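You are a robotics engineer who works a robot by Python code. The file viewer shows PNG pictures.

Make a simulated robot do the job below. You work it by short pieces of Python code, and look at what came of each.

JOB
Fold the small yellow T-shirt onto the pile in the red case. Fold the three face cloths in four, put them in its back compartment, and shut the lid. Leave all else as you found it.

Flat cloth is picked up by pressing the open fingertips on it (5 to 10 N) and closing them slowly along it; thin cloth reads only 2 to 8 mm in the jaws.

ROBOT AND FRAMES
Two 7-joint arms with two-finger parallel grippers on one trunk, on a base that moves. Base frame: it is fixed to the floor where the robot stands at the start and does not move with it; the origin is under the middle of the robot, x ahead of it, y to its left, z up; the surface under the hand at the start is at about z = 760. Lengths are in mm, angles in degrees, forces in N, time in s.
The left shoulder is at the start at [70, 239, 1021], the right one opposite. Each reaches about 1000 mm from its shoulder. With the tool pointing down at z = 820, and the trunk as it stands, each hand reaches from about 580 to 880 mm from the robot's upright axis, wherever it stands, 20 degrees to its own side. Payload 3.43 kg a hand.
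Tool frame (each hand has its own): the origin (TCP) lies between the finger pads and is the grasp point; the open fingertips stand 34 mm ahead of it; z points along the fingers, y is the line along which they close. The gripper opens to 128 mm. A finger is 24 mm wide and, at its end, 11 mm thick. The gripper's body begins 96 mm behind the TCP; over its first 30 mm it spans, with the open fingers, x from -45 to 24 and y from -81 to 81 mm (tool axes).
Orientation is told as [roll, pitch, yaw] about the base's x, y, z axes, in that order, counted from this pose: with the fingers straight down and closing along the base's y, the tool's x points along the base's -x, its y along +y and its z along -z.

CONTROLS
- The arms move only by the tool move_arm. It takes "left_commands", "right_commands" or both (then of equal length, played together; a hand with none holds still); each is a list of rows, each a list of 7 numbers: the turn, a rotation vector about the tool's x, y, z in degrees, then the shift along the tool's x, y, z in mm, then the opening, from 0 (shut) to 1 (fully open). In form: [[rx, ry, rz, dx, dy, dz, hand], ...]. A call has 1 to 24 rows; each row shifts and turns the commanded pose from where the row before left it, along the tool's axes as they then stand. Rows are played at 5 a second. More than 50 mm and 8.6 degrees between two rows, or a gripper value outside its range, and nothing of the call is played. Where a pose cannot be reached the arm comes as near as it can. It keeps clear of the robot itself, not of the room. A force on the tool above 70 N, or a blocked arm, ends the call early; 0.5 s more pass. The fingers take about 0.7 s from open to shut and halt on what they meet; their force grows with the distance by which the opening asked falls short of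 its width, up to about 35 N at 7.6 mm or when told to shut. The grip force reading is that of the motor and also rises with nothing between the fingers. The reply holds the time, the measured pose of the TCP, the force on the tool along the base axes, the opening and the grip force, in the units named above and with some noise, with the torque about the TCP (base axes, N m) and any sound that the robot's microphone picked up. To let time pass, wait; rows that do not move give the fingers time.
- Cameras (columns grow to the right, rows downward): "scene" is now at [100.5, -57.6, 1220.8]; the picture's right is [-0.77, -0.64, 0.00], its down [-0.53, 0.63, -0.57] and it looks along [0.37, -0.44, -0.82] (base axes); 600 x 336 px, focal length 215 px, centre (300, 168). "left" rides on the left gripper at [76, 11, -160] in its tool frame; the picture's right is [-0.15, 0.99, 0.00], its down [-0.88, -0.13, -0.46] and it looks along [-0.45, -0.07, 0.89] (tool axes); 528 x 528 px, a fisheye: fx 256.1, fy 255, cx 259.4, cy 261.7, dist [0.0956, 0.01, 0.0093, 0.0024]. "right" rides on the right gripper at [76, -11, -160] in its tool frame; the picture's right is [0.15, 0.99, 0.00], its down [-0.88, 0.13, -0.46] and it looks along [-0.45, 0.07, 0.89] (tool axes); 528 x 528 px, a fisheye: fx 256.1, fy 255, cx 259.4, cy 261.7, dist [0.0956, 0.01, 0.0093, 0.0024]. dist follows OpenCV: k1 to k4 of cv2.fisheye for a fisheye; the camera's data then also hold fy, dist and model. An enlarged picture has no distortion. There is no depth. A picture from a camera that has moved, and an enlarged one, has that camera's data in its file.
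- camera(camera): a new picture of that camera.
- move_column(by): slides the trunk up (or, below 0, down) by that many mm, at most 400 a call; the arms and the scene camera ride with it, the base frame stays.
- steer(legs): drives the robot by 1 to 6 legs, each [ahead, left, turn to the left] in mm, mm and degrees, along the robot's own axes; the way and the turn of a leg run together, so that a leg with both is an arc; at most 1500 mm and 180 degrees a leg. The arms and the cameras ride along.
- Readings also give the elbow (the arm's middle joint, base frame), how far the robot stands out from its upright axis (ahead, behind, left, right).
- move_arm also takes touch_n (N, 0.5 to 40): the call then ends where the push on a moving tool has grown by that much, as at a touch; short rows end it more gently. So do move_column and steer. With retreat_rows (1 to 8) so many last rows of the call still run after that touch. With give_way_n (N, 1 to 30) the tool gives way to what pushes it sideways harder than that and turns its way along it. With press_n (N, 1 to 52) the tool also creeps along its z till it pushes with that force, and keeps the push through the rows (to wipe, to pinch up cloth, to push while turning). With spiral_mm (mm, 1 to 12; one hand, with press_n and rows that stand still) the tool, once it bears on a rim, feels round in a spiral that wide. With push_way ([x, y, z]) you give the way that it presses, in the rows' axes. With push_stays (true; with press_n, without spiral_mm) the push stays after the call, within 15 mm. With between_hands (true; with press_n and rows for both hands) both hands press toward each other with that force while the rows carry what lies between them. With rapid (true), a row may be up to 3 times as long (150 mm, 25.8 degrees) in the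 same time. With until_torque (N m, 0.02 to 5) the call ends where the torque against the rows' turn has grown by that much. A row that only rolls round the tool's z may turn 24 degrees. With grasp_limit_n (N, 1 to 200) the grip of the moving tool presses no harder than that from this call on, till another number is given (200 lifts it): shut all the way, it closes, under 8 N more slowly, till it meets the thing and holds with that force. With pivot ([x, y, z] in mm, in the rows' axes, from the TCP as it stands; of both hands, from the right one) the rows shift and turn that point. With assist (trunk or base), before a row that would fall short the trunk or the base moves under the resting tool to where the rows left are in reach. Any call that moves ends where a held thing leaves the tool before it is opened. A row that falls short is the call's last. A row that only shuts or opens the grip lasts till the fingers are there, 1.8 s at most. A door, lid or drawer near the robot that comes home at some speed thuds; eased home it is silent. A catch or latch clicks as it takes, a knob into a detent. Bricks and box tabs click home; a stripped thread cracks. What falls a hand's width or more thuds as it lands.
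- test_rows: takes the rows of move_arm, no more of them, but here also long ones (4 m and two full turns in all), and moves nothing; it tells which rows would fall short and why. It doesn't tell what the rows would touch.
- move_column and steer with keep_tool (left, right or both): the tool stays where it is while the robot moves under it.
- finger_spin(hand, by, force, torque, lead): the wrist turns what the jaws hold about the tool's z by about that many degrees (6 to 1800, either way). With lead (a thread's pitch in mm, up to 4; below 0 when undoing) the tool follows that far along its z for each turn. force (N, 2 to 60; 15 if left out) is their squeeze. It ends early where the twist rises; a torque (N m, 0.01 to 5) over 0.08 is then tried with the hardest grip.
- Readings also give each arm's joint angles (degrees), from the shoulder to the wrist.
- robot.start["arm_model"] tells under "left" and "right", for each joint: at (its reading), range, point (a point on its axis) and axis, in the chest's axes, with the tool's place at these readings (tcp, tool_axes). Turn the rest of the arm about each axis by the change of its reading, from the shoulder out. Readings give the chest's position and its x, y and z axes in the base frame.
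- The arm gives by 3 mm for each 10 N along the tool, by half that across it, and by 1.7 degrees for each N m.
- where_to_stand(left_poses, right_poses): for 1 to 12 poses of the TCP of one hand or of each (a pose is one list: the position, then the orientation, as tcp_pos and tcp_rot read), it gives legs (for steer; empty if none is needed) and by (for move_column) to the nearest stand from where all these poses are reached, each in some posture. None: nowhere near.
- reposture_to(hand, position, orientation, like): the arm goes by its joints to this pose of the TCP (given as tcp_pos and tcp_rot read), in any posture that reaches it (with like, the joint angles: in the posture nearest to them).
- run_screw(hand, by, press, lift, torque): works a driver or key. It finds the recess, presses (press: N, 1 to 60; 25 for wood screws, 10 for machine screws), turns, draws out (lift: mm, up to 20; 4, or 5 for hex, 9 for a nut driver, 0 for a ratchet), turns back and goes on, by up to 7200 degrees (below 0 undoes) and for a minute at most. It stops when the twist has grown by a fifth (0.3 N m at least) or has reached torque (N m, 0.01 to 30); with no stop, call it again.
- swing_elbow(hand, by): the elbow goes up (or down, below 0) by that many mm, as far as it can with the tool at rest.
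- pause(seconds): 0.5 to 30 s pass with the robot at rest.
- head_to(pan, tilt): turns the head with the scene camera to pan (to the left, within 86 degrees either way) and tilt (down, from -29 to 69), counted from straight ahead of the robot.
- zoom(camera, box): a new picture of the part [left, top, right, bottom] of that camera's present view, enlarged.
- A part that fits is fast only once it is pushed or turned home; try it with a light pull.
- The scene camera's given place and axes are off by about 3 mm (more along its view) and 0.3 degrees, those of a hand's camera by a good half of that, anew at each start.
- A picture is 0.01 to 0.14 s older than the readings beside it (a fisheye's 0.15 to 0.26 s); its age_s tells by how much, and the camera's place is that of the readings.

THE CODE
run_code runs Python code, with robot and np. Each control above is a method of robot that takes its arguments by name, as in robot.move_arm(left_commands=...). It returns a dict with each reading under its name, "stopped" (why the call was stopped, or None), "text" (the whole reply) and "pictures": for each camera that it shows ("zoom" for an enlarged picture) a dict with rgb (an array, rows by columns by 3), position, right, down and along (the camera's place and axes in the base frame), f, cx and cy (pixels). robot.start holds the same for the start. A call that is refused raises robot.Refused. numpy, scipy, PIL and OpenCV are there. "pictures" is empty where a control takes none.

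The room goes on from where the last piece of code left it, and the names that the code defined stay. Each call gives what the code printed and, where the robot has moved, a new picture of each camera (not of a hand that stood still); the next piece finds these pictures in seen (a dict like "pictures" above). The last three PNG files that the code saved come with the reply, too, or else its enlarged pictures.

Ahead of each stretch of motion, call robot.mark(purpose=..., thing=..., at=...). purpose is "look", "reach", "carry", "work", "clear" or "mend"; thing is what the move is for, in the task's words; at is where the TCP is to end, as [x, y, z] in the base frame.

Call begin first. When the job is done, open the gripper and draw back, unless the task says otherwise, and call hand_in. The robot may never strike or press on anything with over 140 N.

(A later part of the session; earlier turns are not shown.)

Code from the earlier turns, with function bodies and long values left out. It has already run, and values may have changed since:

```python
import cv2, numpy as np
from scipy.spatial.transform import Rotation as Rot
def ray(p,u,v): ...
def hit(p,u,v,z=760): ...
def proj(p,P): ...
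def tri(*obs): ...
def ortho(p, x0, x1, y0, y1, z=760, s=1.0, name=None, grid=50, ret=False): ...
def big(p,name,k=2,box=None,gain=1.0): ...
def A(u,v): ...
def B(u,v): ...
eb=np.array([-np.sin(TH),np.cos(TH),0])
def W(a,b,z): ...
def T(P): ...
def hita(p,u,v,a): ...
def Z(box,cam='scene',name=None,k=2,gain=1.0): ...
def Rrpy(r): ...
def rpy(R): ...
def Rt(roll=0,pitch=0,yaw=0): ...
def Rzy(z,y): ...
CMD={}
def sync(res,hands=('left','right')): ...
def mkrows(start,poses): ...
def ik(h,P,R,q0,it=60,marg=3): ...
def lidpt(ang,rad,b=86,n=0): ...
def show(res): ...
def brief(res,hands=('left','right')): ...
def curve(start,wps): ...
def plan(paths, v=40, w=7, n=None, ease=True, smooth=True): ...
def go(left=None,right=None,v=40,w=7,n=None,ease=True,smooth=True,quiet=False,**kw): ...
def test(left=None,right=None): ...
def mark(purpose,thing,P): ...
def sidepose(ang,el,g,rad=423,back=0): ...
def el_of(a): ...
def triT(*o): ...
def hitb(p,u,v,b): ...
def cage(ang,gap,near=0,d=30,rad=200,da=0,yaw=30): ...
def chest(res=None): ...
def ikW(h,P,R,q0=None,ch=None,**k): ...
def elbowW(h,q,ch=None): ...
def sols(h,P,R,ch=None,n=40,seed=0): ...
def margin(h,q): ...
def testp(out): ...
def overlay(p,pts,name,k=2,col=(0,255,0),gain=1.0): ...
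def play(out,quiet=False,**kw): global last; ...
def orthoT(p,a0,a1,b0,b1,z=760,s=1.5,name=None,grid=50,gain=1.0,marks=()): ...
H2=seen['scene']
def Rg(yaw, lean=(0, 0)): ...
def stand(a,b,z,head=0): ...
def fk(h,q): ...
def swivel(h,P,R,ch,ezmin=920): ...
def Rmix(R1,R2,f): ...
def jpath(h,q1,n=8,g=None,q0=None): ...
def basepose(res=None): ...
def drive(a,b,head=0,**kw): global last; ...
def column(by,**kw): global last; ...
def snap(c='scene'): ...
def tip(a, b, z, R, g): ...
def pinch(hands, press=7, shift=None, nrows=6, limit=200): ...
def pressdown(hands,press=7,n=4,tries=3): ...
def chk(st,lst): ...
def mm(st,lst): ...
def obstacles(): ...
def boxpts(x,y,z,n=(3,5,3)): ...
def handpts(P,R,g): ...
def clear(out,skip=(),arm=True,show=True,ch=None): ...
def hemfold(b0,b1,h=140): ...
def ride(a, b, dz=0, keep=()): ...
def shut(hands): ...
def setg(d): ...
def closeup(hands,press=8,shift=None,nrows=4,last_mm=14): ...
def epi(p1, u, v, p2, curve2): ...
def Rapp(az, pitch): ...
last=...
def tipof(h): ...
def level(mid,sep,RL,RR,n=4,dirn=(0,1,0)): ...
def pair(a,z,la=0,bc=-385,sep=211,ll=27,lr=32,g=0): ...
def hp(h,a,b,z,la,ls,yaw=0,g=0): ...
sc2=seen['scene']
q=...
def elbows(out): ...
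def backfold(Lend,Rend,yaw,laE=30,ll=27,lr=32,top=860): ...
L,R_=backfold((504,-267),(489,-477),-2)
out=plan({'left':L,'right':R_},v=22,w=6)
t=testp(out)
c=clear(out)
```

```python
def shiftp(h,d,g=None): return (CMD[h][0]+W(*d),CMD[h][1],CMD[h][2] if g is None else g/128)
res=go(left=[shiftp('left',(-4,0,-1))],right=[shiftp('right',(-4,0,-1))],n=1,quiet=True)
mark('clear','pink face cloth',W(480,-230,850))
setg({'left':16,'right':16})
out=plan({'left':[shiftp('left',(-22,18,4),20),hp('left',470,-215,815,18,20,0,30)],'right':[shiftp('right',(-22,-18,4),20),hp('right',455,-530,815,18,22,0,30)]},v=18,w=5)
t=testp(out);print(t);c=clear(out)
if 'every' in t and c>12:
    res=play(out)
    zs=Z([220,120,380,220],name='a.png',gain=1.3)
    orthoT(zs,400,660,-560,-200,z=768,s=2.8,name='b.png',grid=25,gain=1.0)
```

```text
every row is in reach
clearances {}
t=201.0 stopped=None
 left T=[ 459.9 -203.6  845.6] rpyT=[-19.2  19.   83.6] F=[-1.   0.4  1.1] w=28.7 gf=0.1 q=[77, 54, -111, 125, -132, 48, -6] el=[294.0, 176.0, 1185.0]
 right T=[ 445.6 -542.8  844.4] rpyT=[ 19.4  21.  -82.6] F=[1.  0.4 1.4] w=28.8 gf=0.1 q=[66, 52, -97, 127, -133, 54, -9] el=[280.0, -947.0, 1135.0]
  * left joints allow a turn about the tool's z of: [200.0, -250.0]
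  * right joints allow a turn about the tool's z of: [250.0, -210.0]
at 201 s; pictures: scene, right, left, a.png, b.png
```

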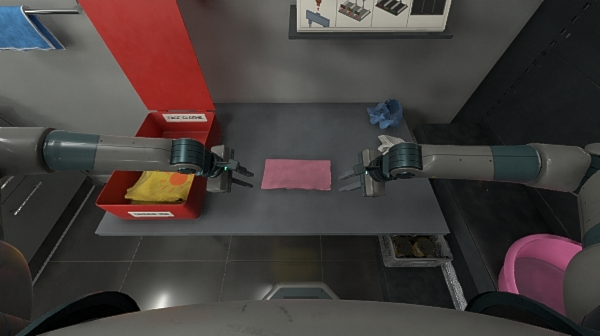

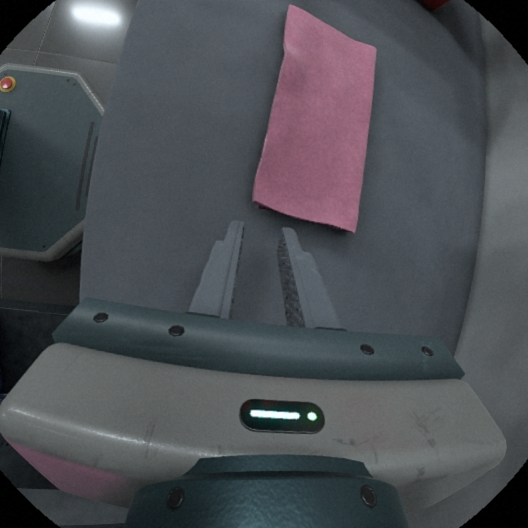

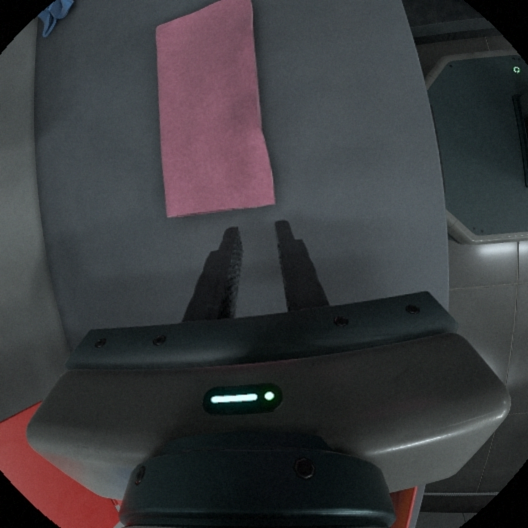

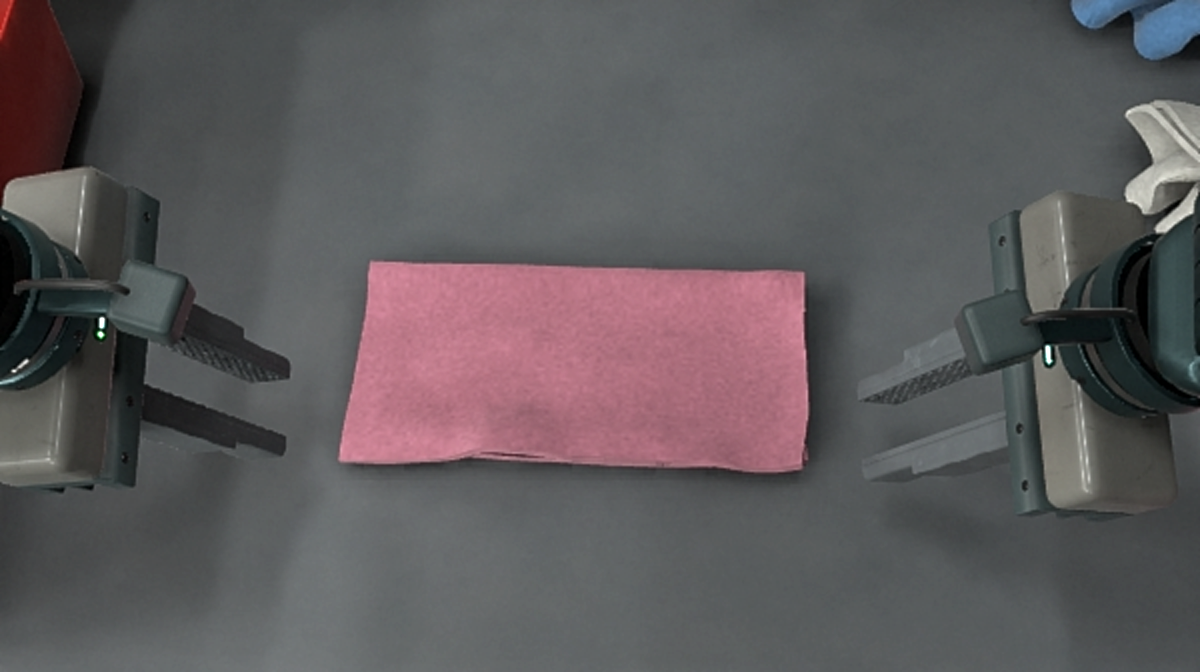

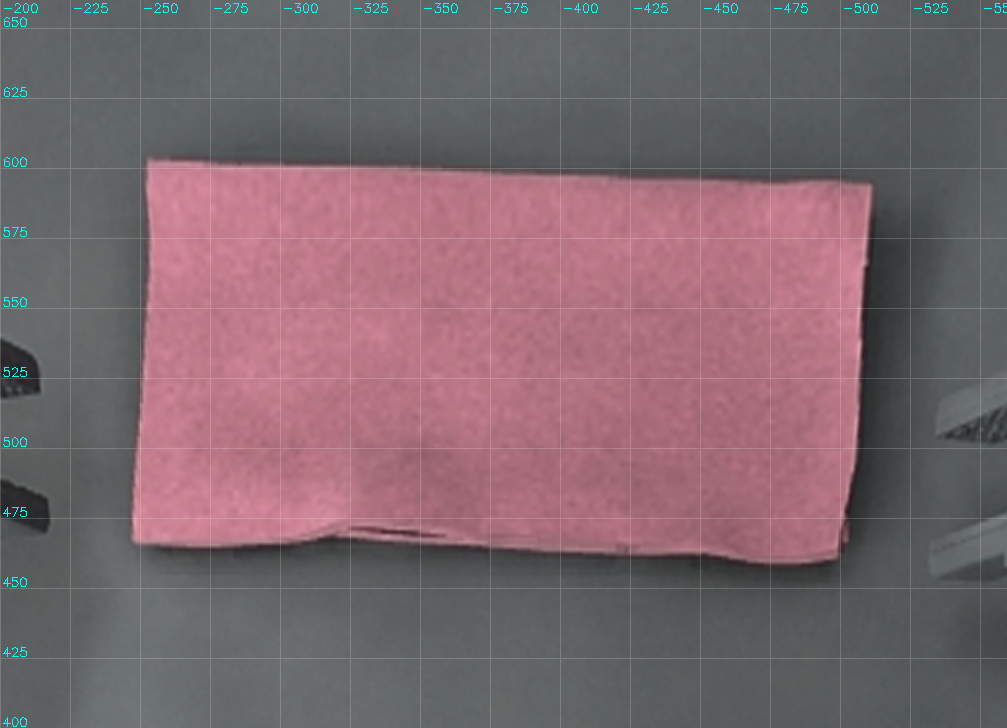

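```python
RL=Rg(-3,(0,7.5))
LW=[tip(490,-260,860,Rg(55,(6,-8)),36),tip(520,-420,845,Rg(15,(0,2)),42),tip(528,-490,805,RL,42),tip(528,-491,766.5,RL,42)]
RW=[hp('right',480,-610,870,8,10,0,36),tip(530,-680,895,Rg(-90),40),tip(550,-710,900,Rg(-90),40),tip(555,-715,900,Rg(-90),40)]
out=plan({'left':LW,'right':RW},v=32,w=7.5)
t=testp(out);print(len(out['left']),t);c=clear(out);print(elbows(out))
```

```text
16 every row is in reach
clearances {('both', 'hands'): (21, 13)}
{'left': array([ 437.2, -239.8, 1189.8,  -88.5,   14.6,    0.3]), 'right': array([ 283.1, -947.5, 1145.9, -129.5,   17.5,    0.6])}
at 201 s; pictures: scene
```

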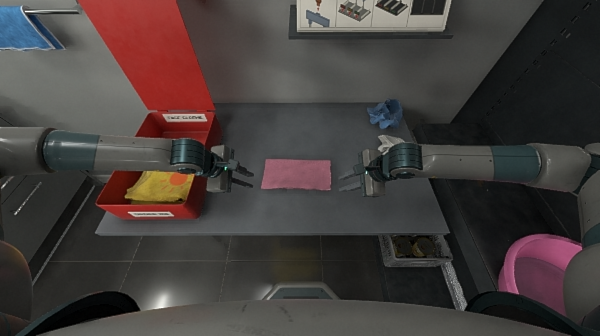

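```python
RW=[hp('right',480,-620,870,8,10,0,36),tip(540,-710,895,Rg(-90),40),tip(570,-745,900,Rg(-90),40),tip(575,-750,900,Rg(-90),40)]
out=plan({'left':LW,'right':RW},v=32,w=7.5)
t=testp(out);print(len(out['left']),t);c=clear(out)
if 'every' in t and c>20:
    mark('reach','short edge of the pink face cloth',LW[-1][0])
    res=play(out)
    ok=pressdown(['left'],8,n=3)
    zl=Z([160,130,360,330],cam='left',name='a.png',gain=1.4)
    if ok: res=closeup(['left'],shift={'left':eb*13})
    zl=Z([160,130,360,330],cam='left',name='b.png',gain=1.4)
```

```text
16 every row is in reach
clearances {}
t=205.7 stopped=None
 left T=[ 528.7 -496.8  799.6] rpyT=[ 7.7  0.4 -3.1] F=[-0.2  0.1  0.4] w=41.7 gf=0.3 q=[83, -8, -117, 70, -90, 70, -103] el=[437.0, -238.0, 1190.0]
 right T=[ 575.7 -749.6  933.7] rpyT=[  0.    0.2 -89.8] F=[ 0.6 -0.5  0.4] w=38.8 gf=0.1 q=[87, 52, -98, 95, -93, 79, -47] el=[305.0, -948.0, 1237.0]
  * left joints allow a turn about the tool's z of: [60.0, -280.0]
  * right joints allow a turn about the tool's z of: [220.0, -120.0]
press {'left': (np.float64(9.3), array([ 528.5, -496.7,  798. ]))}
{'left': (4.6, 34.8)}
t=208.8 stopped=None
 left T=[ 527.7 -482.5  802.8] rpyT=[ 8.   0.6 -2.9] F=[-4.4  3.  17.9] w=4.6 gf=34.8 q=[83, -6, -118, 72, -90, 70, -103] el=[440.0, -226.0, 1193.0]
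  * left_mean force: [-2.82, -1.83, 13.68]
  * right_mean force: [0.21, -0.56, -0.19]
  * left joints allow a turn about the tool's z of: [60.0, -270.0]
at 209 s; pictures: scene, right, left, a.png, b.png
```

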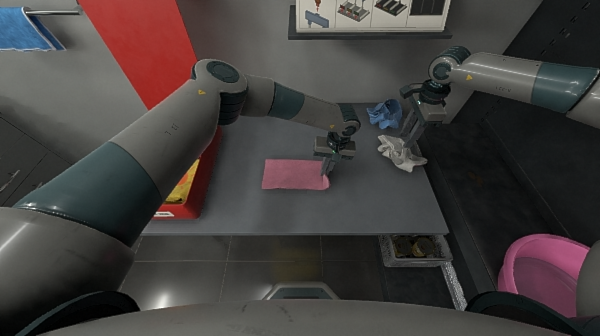

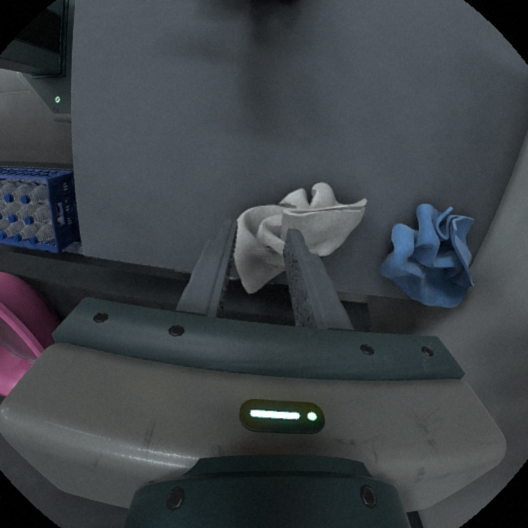

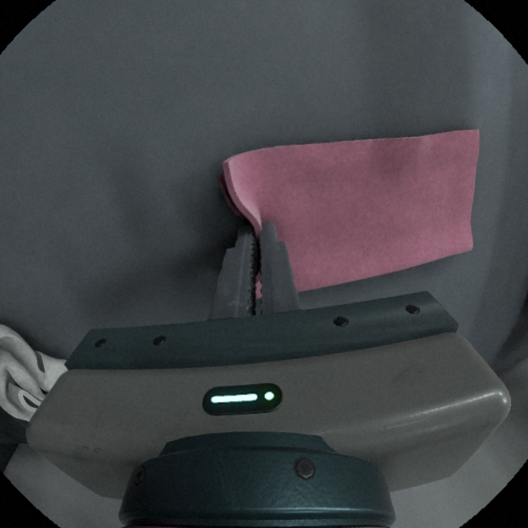

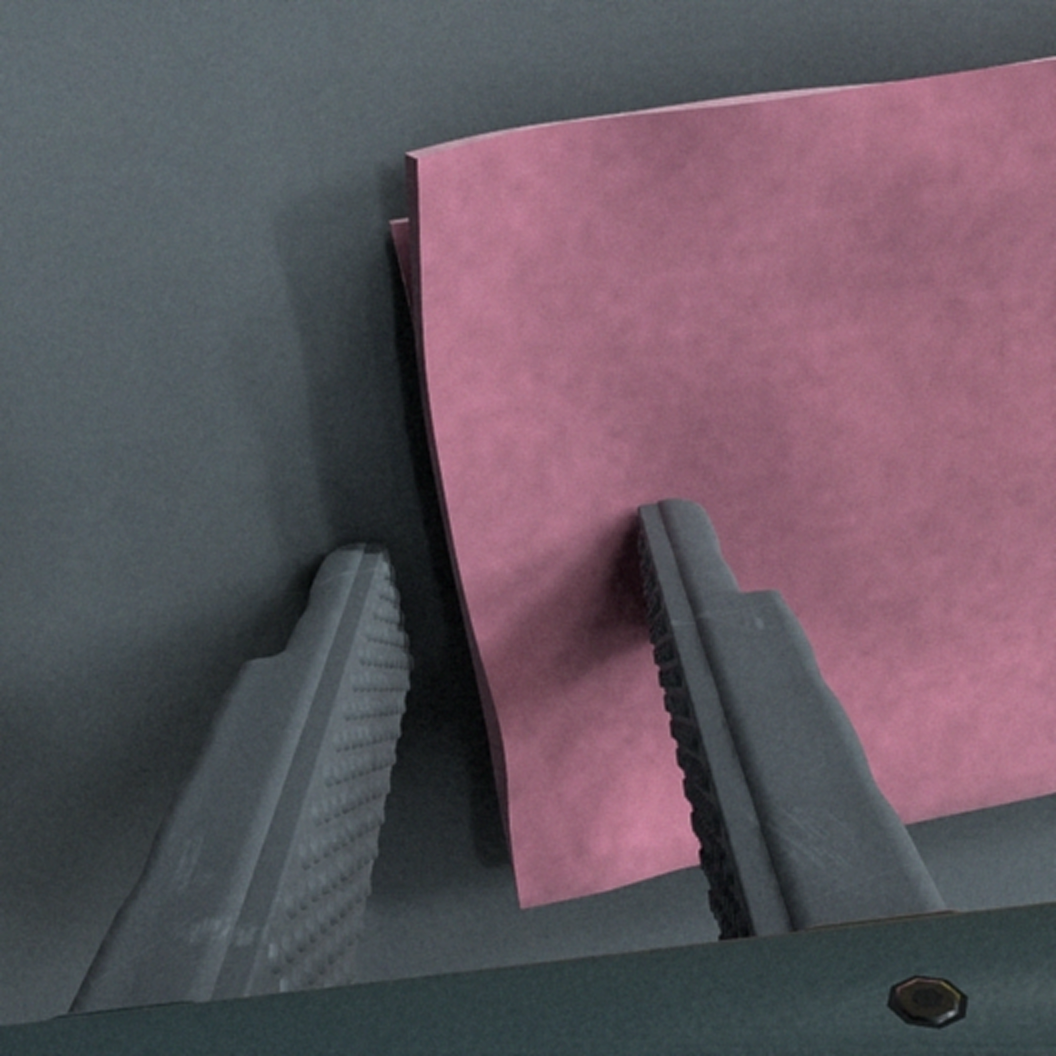

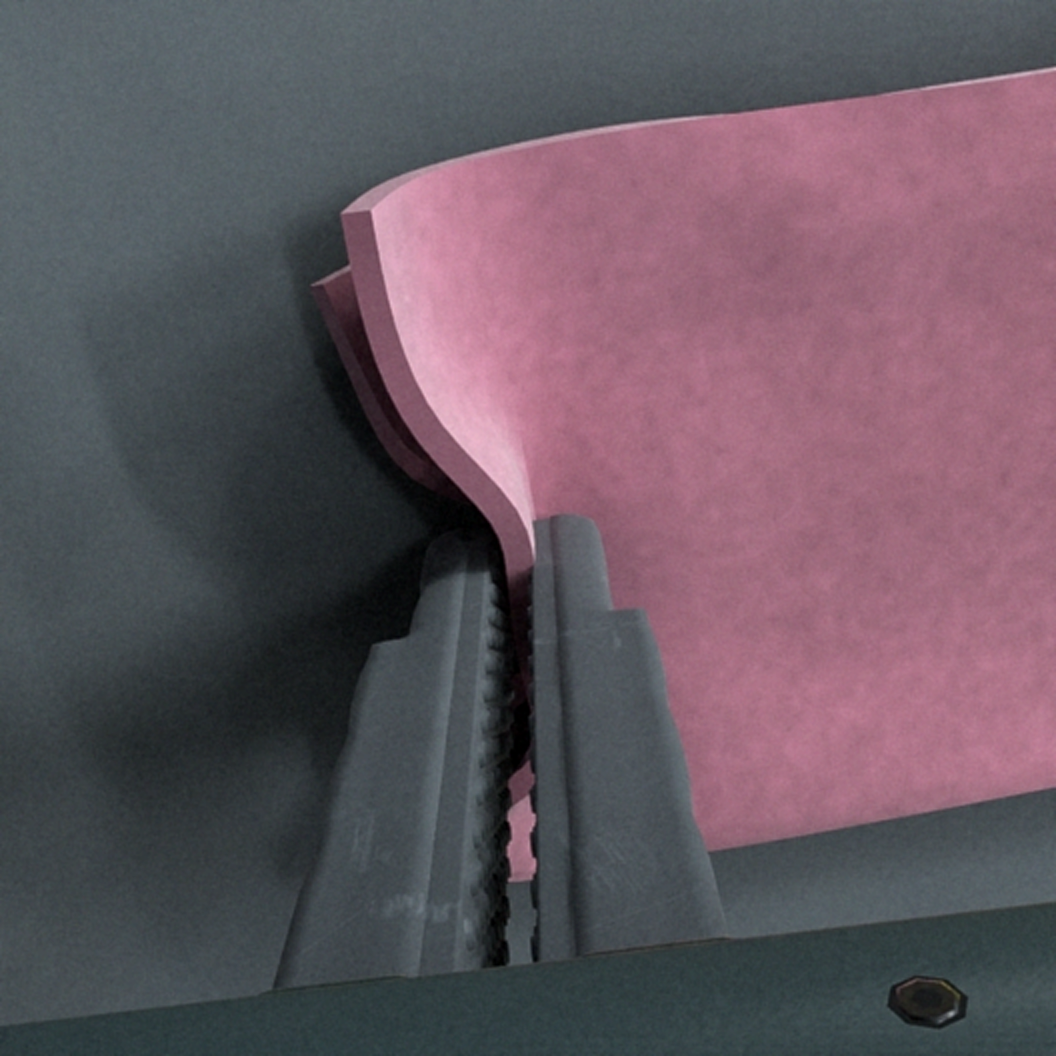

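```python
pl=seen['left'];zl=Z([330,100,510,290],cam='left')
zs=Z([240,130,360,210]);orthoT(zs,440,630,-530,-220,z=768,s=3,name='c.png',grid=25)
eL1,eL2=T(hit(pl,479,129,769)),T(hit(pl,473,249,769));print(eL1,eL2)
def sidefold(h,end,yaw0,yaw1,sgn,leanE=38,top=858,zE=786):
    p0=tipof(h);L=[]
    for f,z,ln in ((0.04,795,-0.1),(0.22,top-22,0),(0.5,top,0.2),(0.76,top-15,0.55),(0.93,top-48,0.88),(1,zE,1)):
        p=p0[:2]+(np.array(end)-p0[:2])*f;y=yaw0+(yaw1-yaw0)*f
        v=Rot.from_euler('z',y,degrees=True).apply([0,-sgn*ln*leanE,0])[:2]
        L.append(tip(*p,z,Rg(y,v),0))
    return L
L=sidefold('left',(534,-283),-3,-3,1)
out=plan({'left':L},v=24,w=6)
t=testp(out);print(len(out['left']),t);c=clear(out)
if 'every' in t and c>12:
    mark('work','pink face cloth',L[-1][0])
    res=play(out)
    zs=Z([240,130,360,210],name='a.png',gain=1.3)
    zl=Z([130,100,390,330],cam='left',name='b.png',gain=1.4)
```

```text
[ 466.7 -250.5  769. ] [ 598.4 -240.   769. ]
14 every row is in reach
clearances {}
t=212.0 stopped=None
 left T=[ 536.5 -262.7  805. ] rpyT=[-38.5  -0.3  -3.2] F=[-1.7 -0.1  5. ] w=4.5 gf=34.1 q=[69, 42, -100, 92, -72, 41, -151] el=[336.0, 115.0, 1132.0]
  * left joints allow a turn about the tool's z of: [20.0, -360.0]
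at 212 s; pictures: scene, left, c.png, a.png, b.png
```

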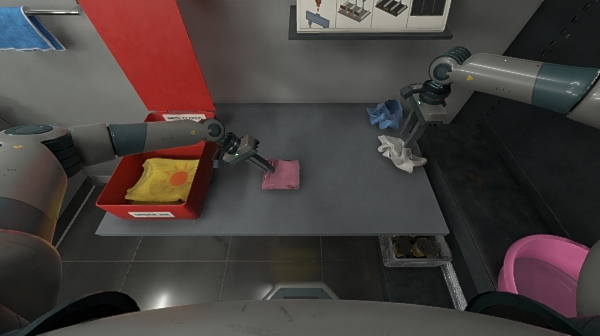

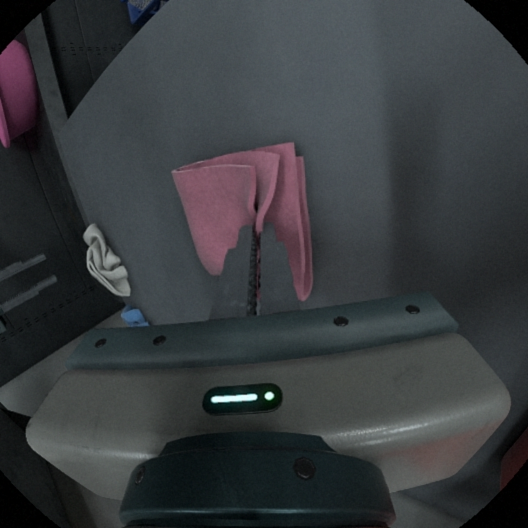

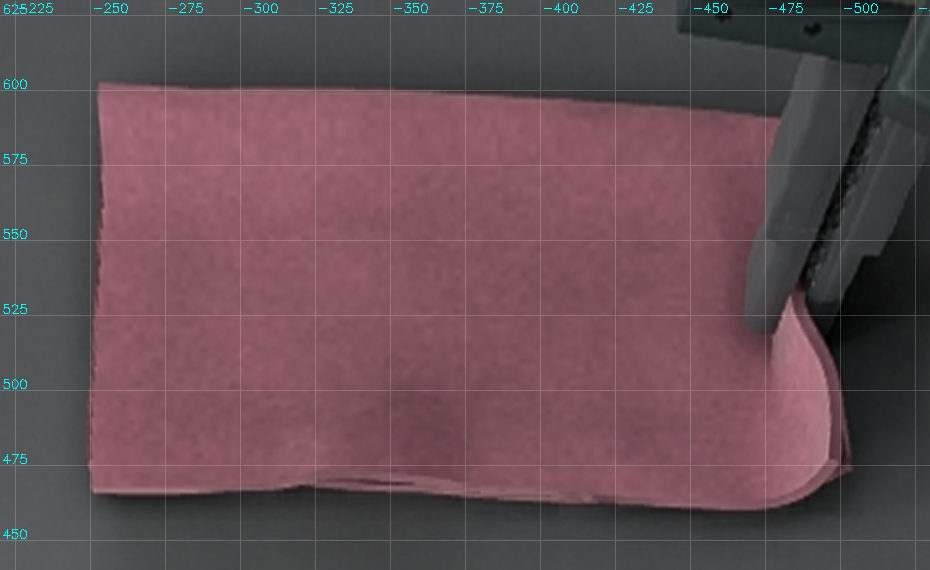

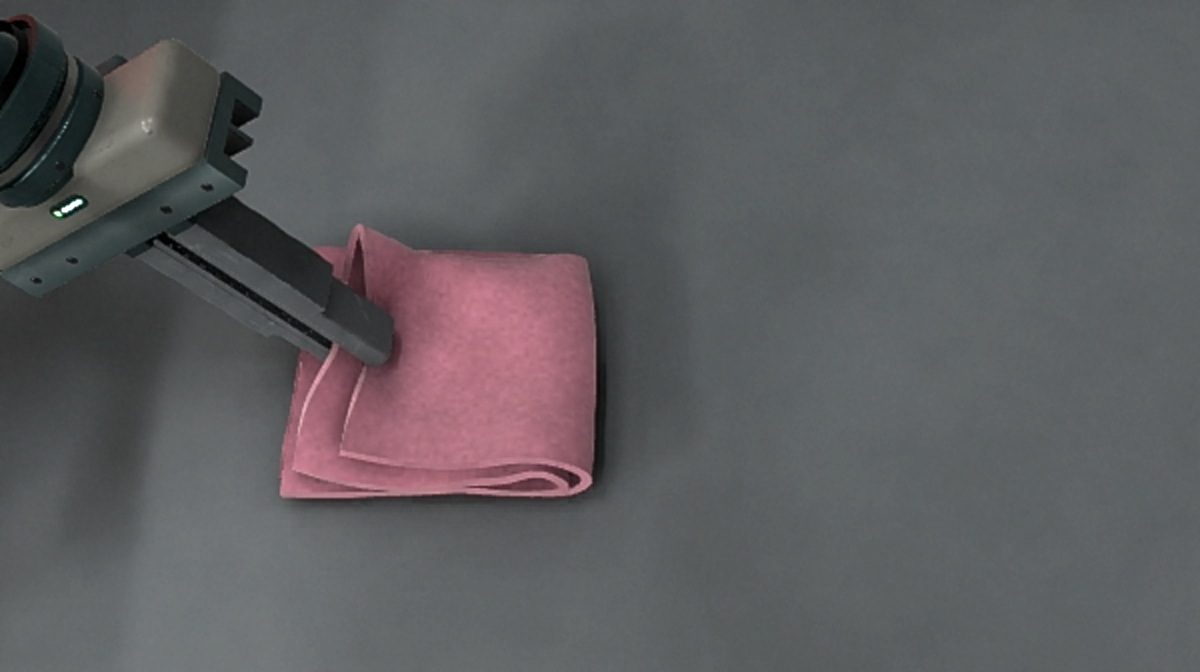

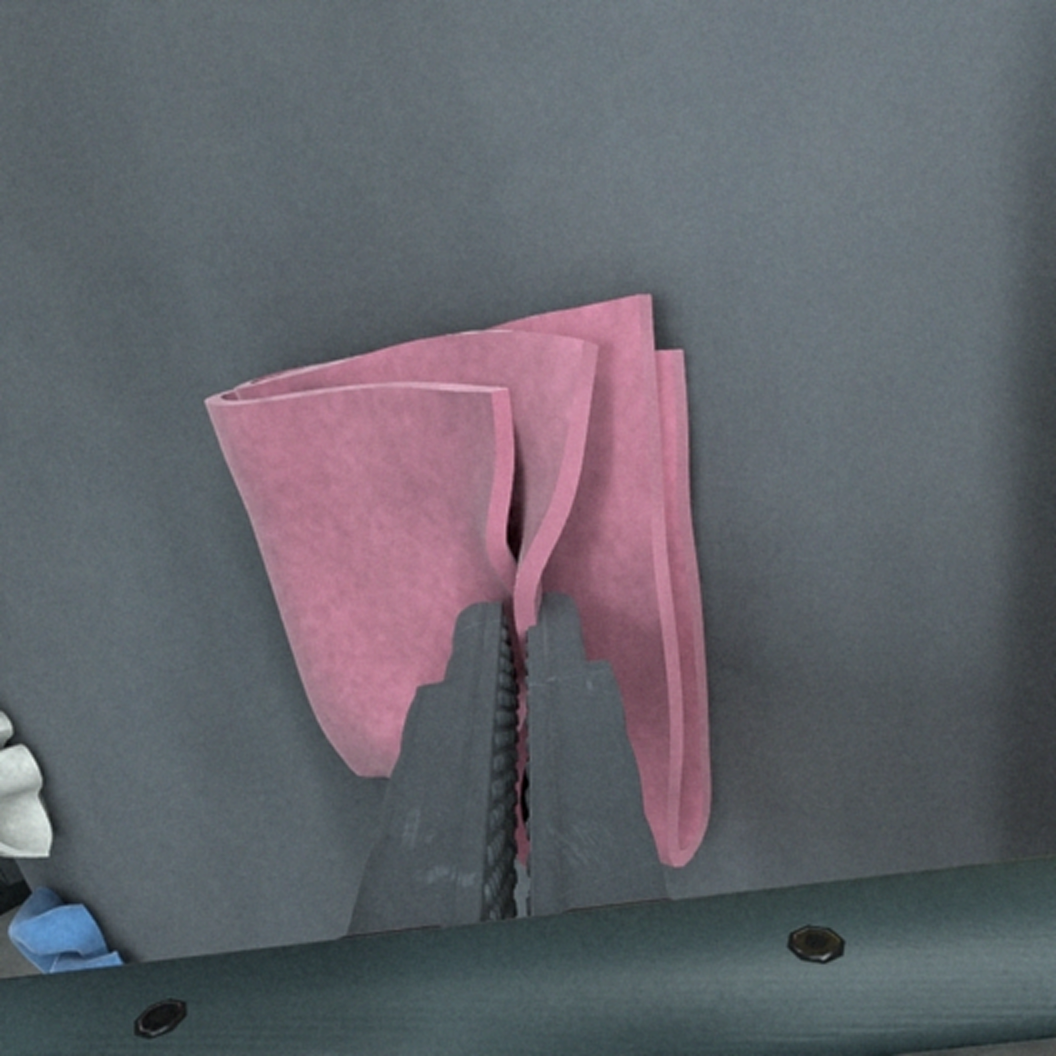

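```python
sync(last,['left'])
res=go(left=[shiftp('left',(-1,11,4))],n=2,quiet=True)
mark('clear','pink face cloth',W(535,-240,850))
setg({'left':15})
out=plan({'left':[shiftp('left',(0,26,4),18),tip(534,-238,815,Rg(-3,(0,-22)),30),tip(532,-300,850,Rg(-2,(0,0)),50)]},v=22,w=6)
t=testp(out);print(t);c=clear(out)
if 'every' in t and c>12:
    res=play(out)
    zs=Z([240,130,360,210],name='a.png',gain=1.3)
    zl=Z([130,100,390,330],cam='left',name='b.png',gain=1.4)
    orthoT(zl,440,630,-420,-220,z=775,s=4,name='c.png',grid=25)
```

```text
every row is in reach
clearances {('left', 'caseR'): (21, 1), ('left', 'caseD'): (25, 1)}
t=216.1 stopped=None
 left T=[ 531.6 -300.1  883.3] rpyT=[ 0.2 -0.1 -1.7] F=[-0.5 -0.3  0.2] w=50.5 gf=0.0 q=[92, 24, -114, 100, -93, 67, -104] el=[428.0, -6.0, 1257.0]
  * left joints allow a turn about the tool's z of: [60.0, -280.0]
at 216 s; pictures: scene, left, a.png, b.png, c.png
```

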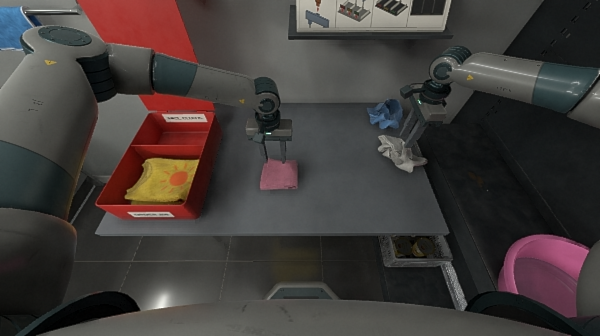

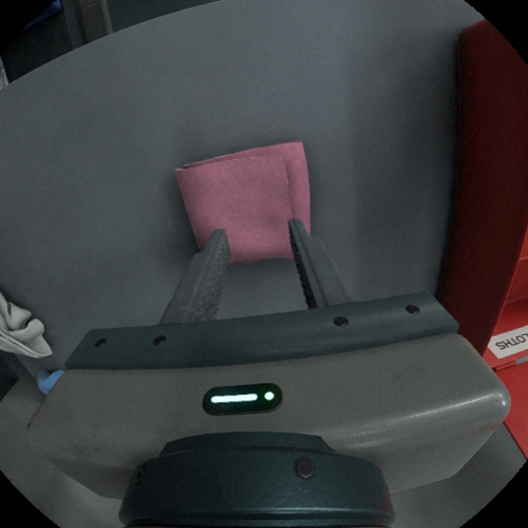

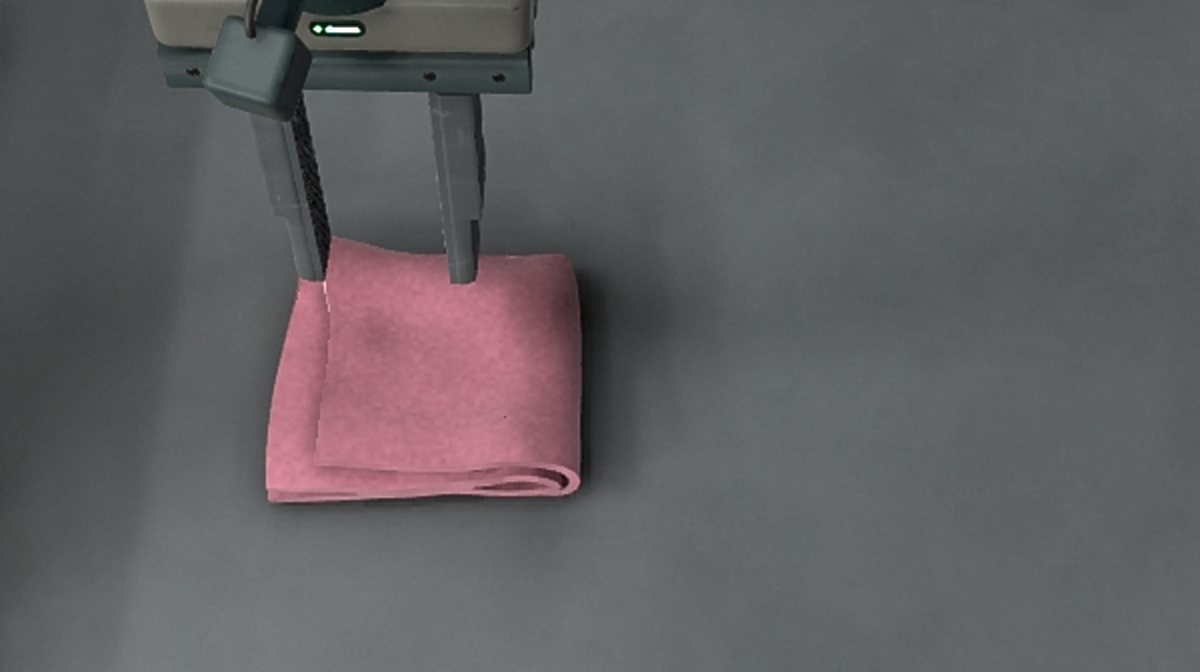

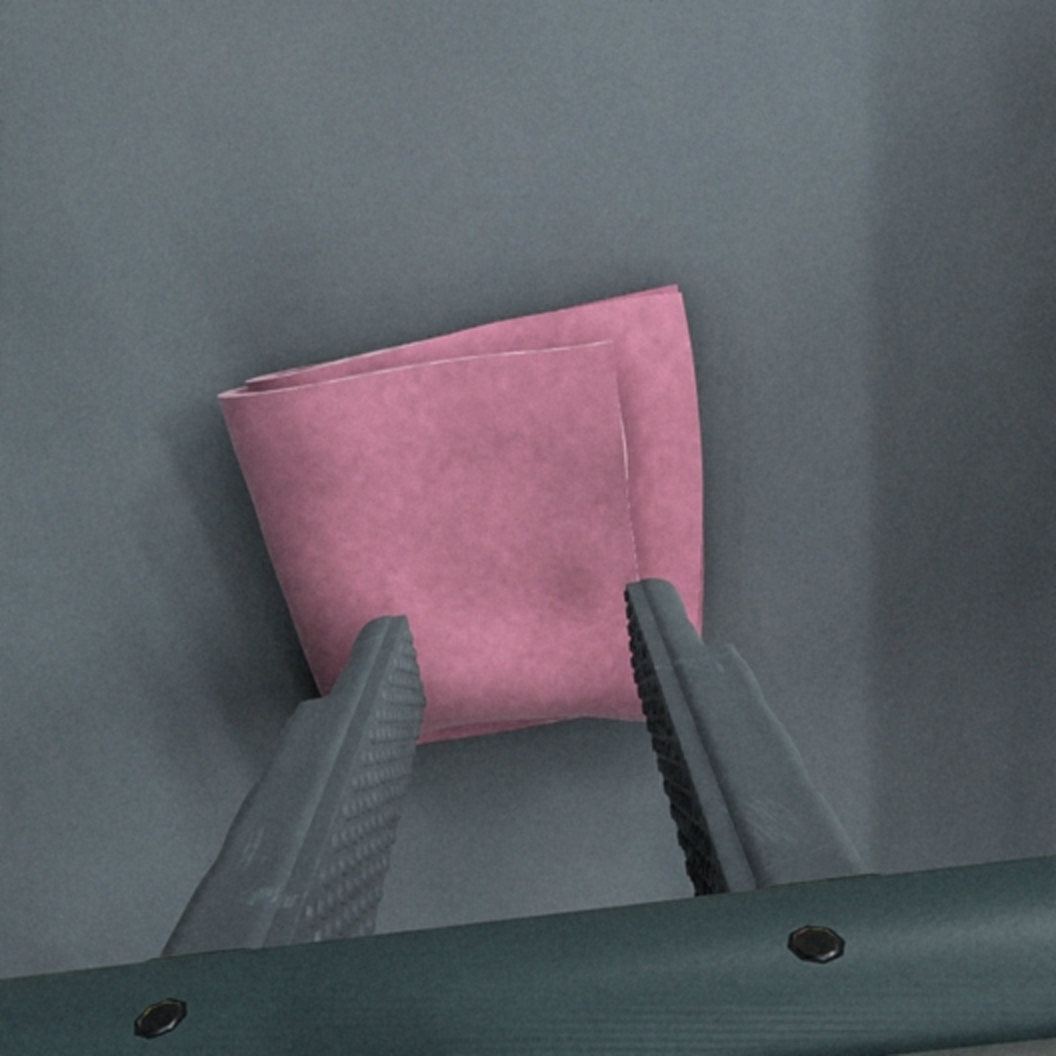

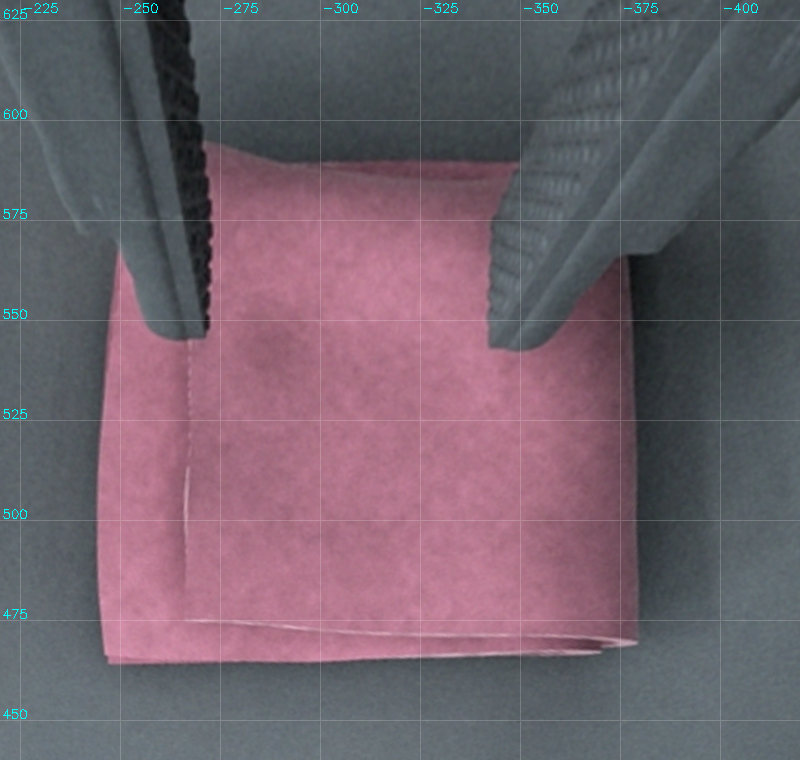

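```python
RL=Rg(-1,(0,10))
out=plan({'left':[tip(529,-352,815,RL,54),tip(528,-360,769,RL,54)]},v=24,w=6)
t=testp(out);print(t);c=clear(out)
if 'every' in t and c>12:
    mark('reach','folded pink face cloth',out['left'][-1][0])
    res=play(out)
    ok=pressdown(['left'],8,n=3)
    zl=Z([160,130,360,330],cam='left',name='a.png',gain=1.4)
    if ok: res=closeup(['left'],shift={'left':eb*15},last_mm=22)
    zl=Z([160,130,360,330],cam='left',name='b.png',gain=1.4)
    zs=Z([240,130,360,210],name='c.png',gain=1.3)
```

```text
every row is in reach
clearances {}
t=217.7 stopped=None
 left T=[ 527.8 -366.4  802.7] rpyT=[10.2  0.  -0.6] F=[ 1.3 -0.3  3.1] w=53.5 gf=0.1 q=[84, 8, -118, 87, -96, 71, -98] el=[447.0, -121.0, 1203.0]
  * left joints allow a turn about the tool's z of: [70.0, -270.0]
press {'left': (np.float64(5.2), array([ 527.9, -366.3,  801.2]))}
t=219.9 stopped=stopped in row 4 (left hand): the held thing left the tool; the commanded pose is now the measured one
 left T=[ 528.1 -356.4  804.3] rpyT=[10.2 -0.1 -0.8] F=[ 0.2 -0.7  3.6] w=19.9 gf=1.2 q=[85, 9, -118, 88, -97, 71, -99] el=[446.0, -111.0, 1205.0]
  * left joints allow a turn about the tool's z of: [70.0, -290.0]
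  * stopped in row 4 (left hand): the held thing left the tool; the commanded pose is now the measured one
{'left': (9.2, 34.9)}
t=220.9 stopped=None
 left T=[ 528.1 -357.1  804.4] rpyT=[10.2 -0.1 -1. ] F=[-0.8 -0.8  4.7] w=9.2 gf=34.9 q=[85, 9, -118, 88, -97, 71, -99] el=[446.0, -112.0, 1205.0]
  * left_mean force: [-0.56, -0.62, 4.4]
  * right_mean force: [-0.15, -0.44, -0.42]
  * left joints allow a turn about the tool's z of: [70.0, -290.0]
at 221 s; pictures: scene, left, a.png, b.png, c.png
```

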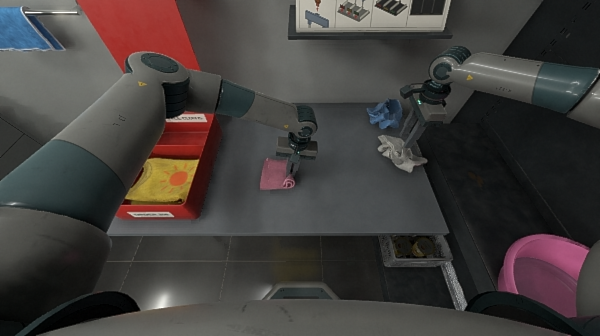

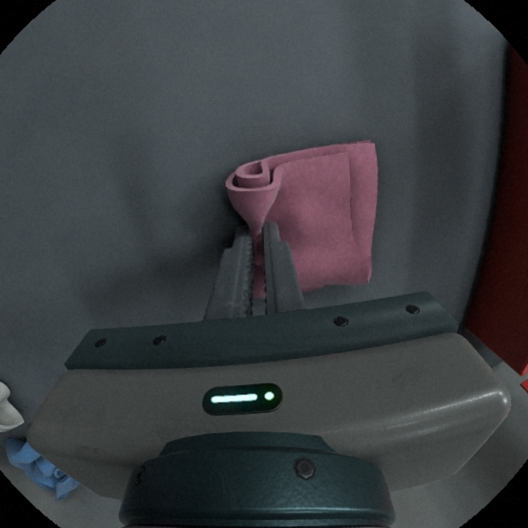

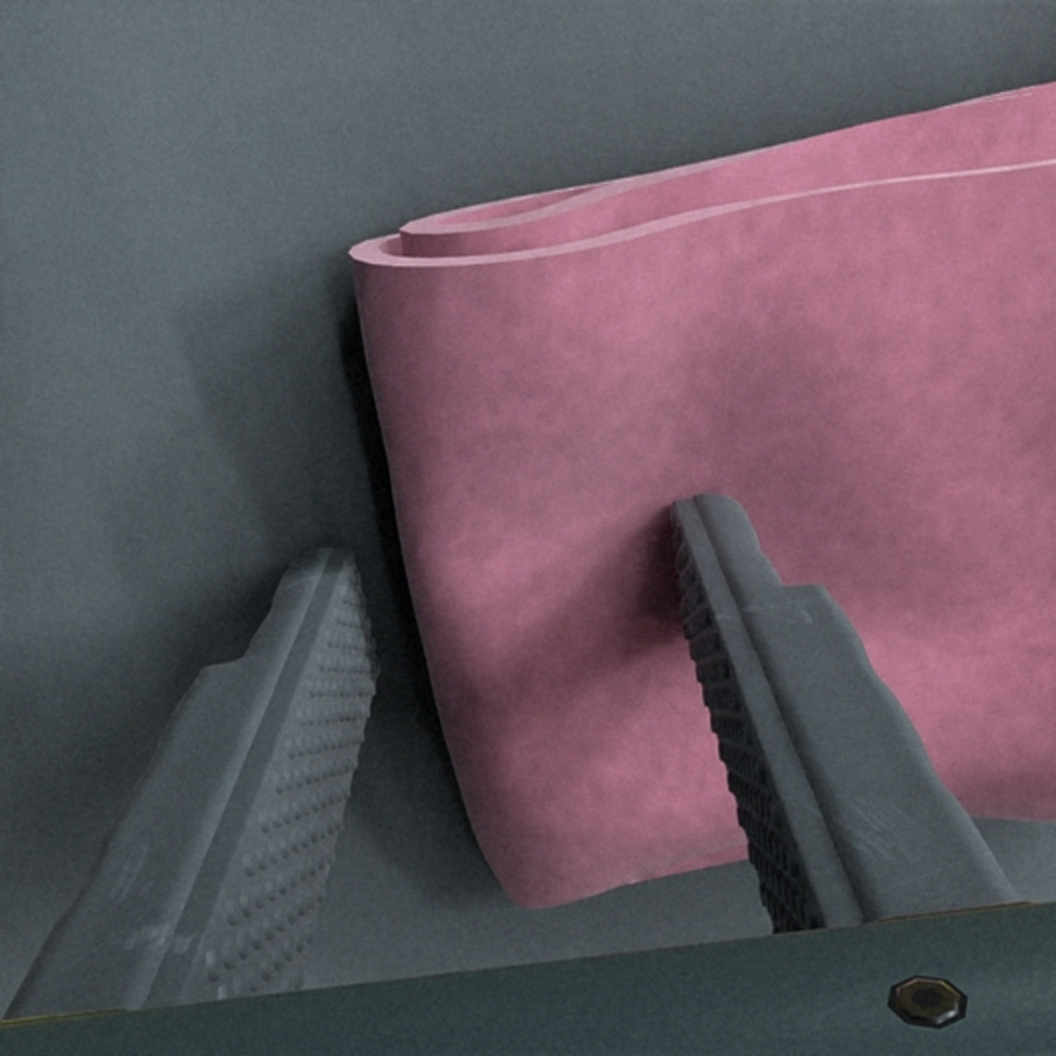

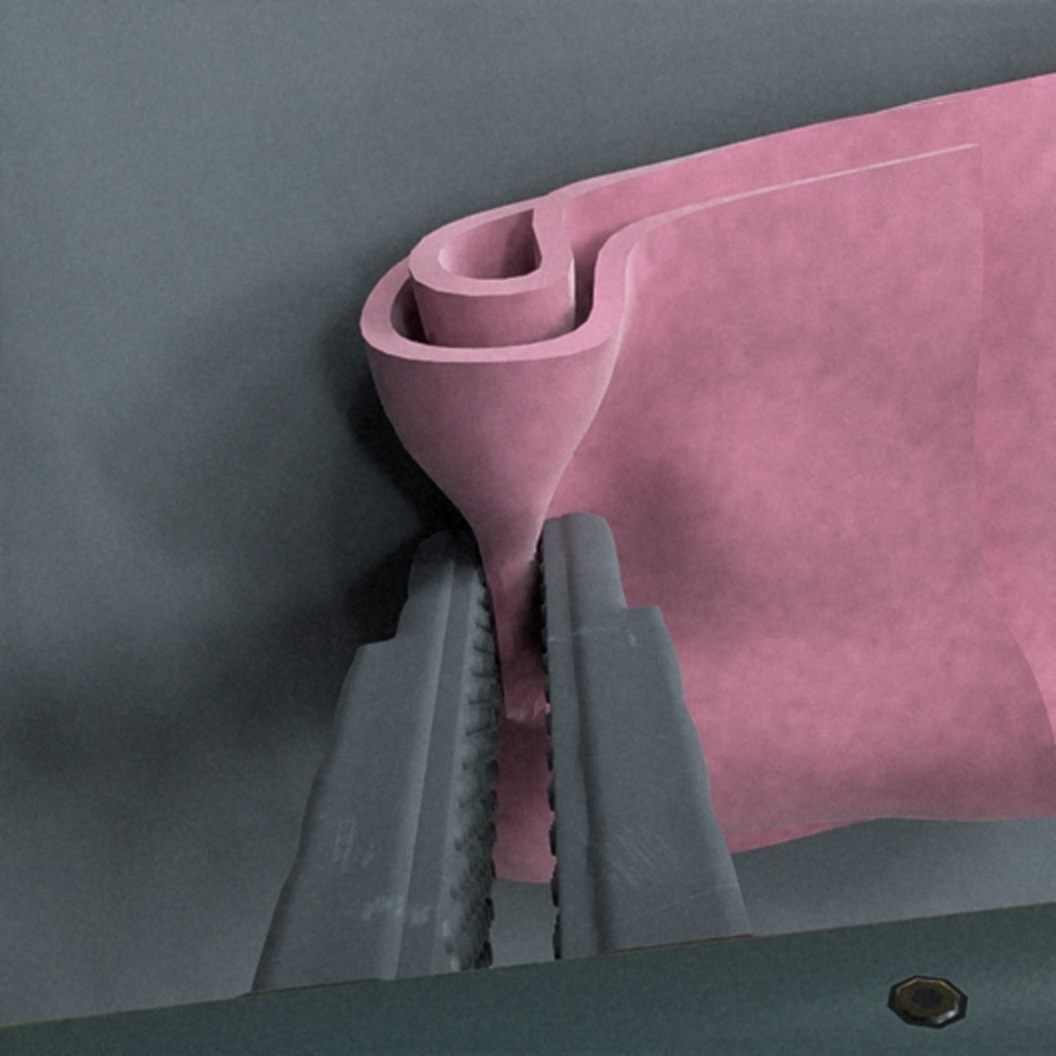

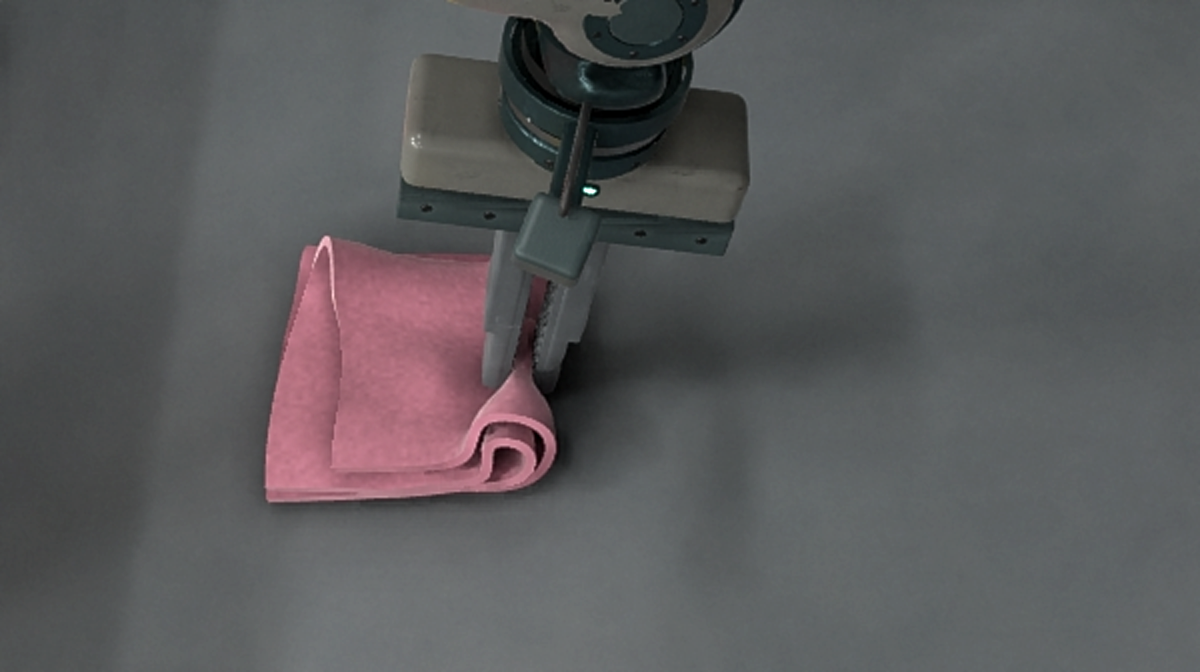

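```python
sync(last,['left'])
LW=[tip(528,-345,815,Rg(-1,(0,10)),0),tip(535,-305,910,Rg(0,(0,12)),0),tip(580,-180,1005,Rg(0,(0,16)),0),tip(650,10,1015,Rg(0,(0,24)),0),tip(666,105,975,Rg(0,(0,33)),0),tip(666,118,905,Rg(0,(0,36)),0)]
out=plan({'left':LW},v=36,w=6)
t=testp(out);print(len(out['left']),t);c=clear(out)
if 'every' in t and c>15:
    mark('carry','folded pink face cloth',W(666,36,820))
    res=play(out)
    zs=Z([100,70,250,190],name='a.png',gain=1.3)
    zl=Z([130,90,400,340],cam='left',name='b.png',gain=1.4)
```

```text
20 every row is in reach
clearances {}
t=225.5 stopped=None
 left T=[664.1 100.  929.7] rpyT=[35.7 -0.2  0. ] F=[ 0.4 -2.  -0.7] w=8.4 gf=33.2 q=[95, 37, -124, 72, -106, 83, -140] el=[381.0, 87.0, 1273.0]
  * left joints allow a turn about the tool's z of: [30.0, -320.0]
at 227 s; pictures: scene, left, a.png, b.png
```

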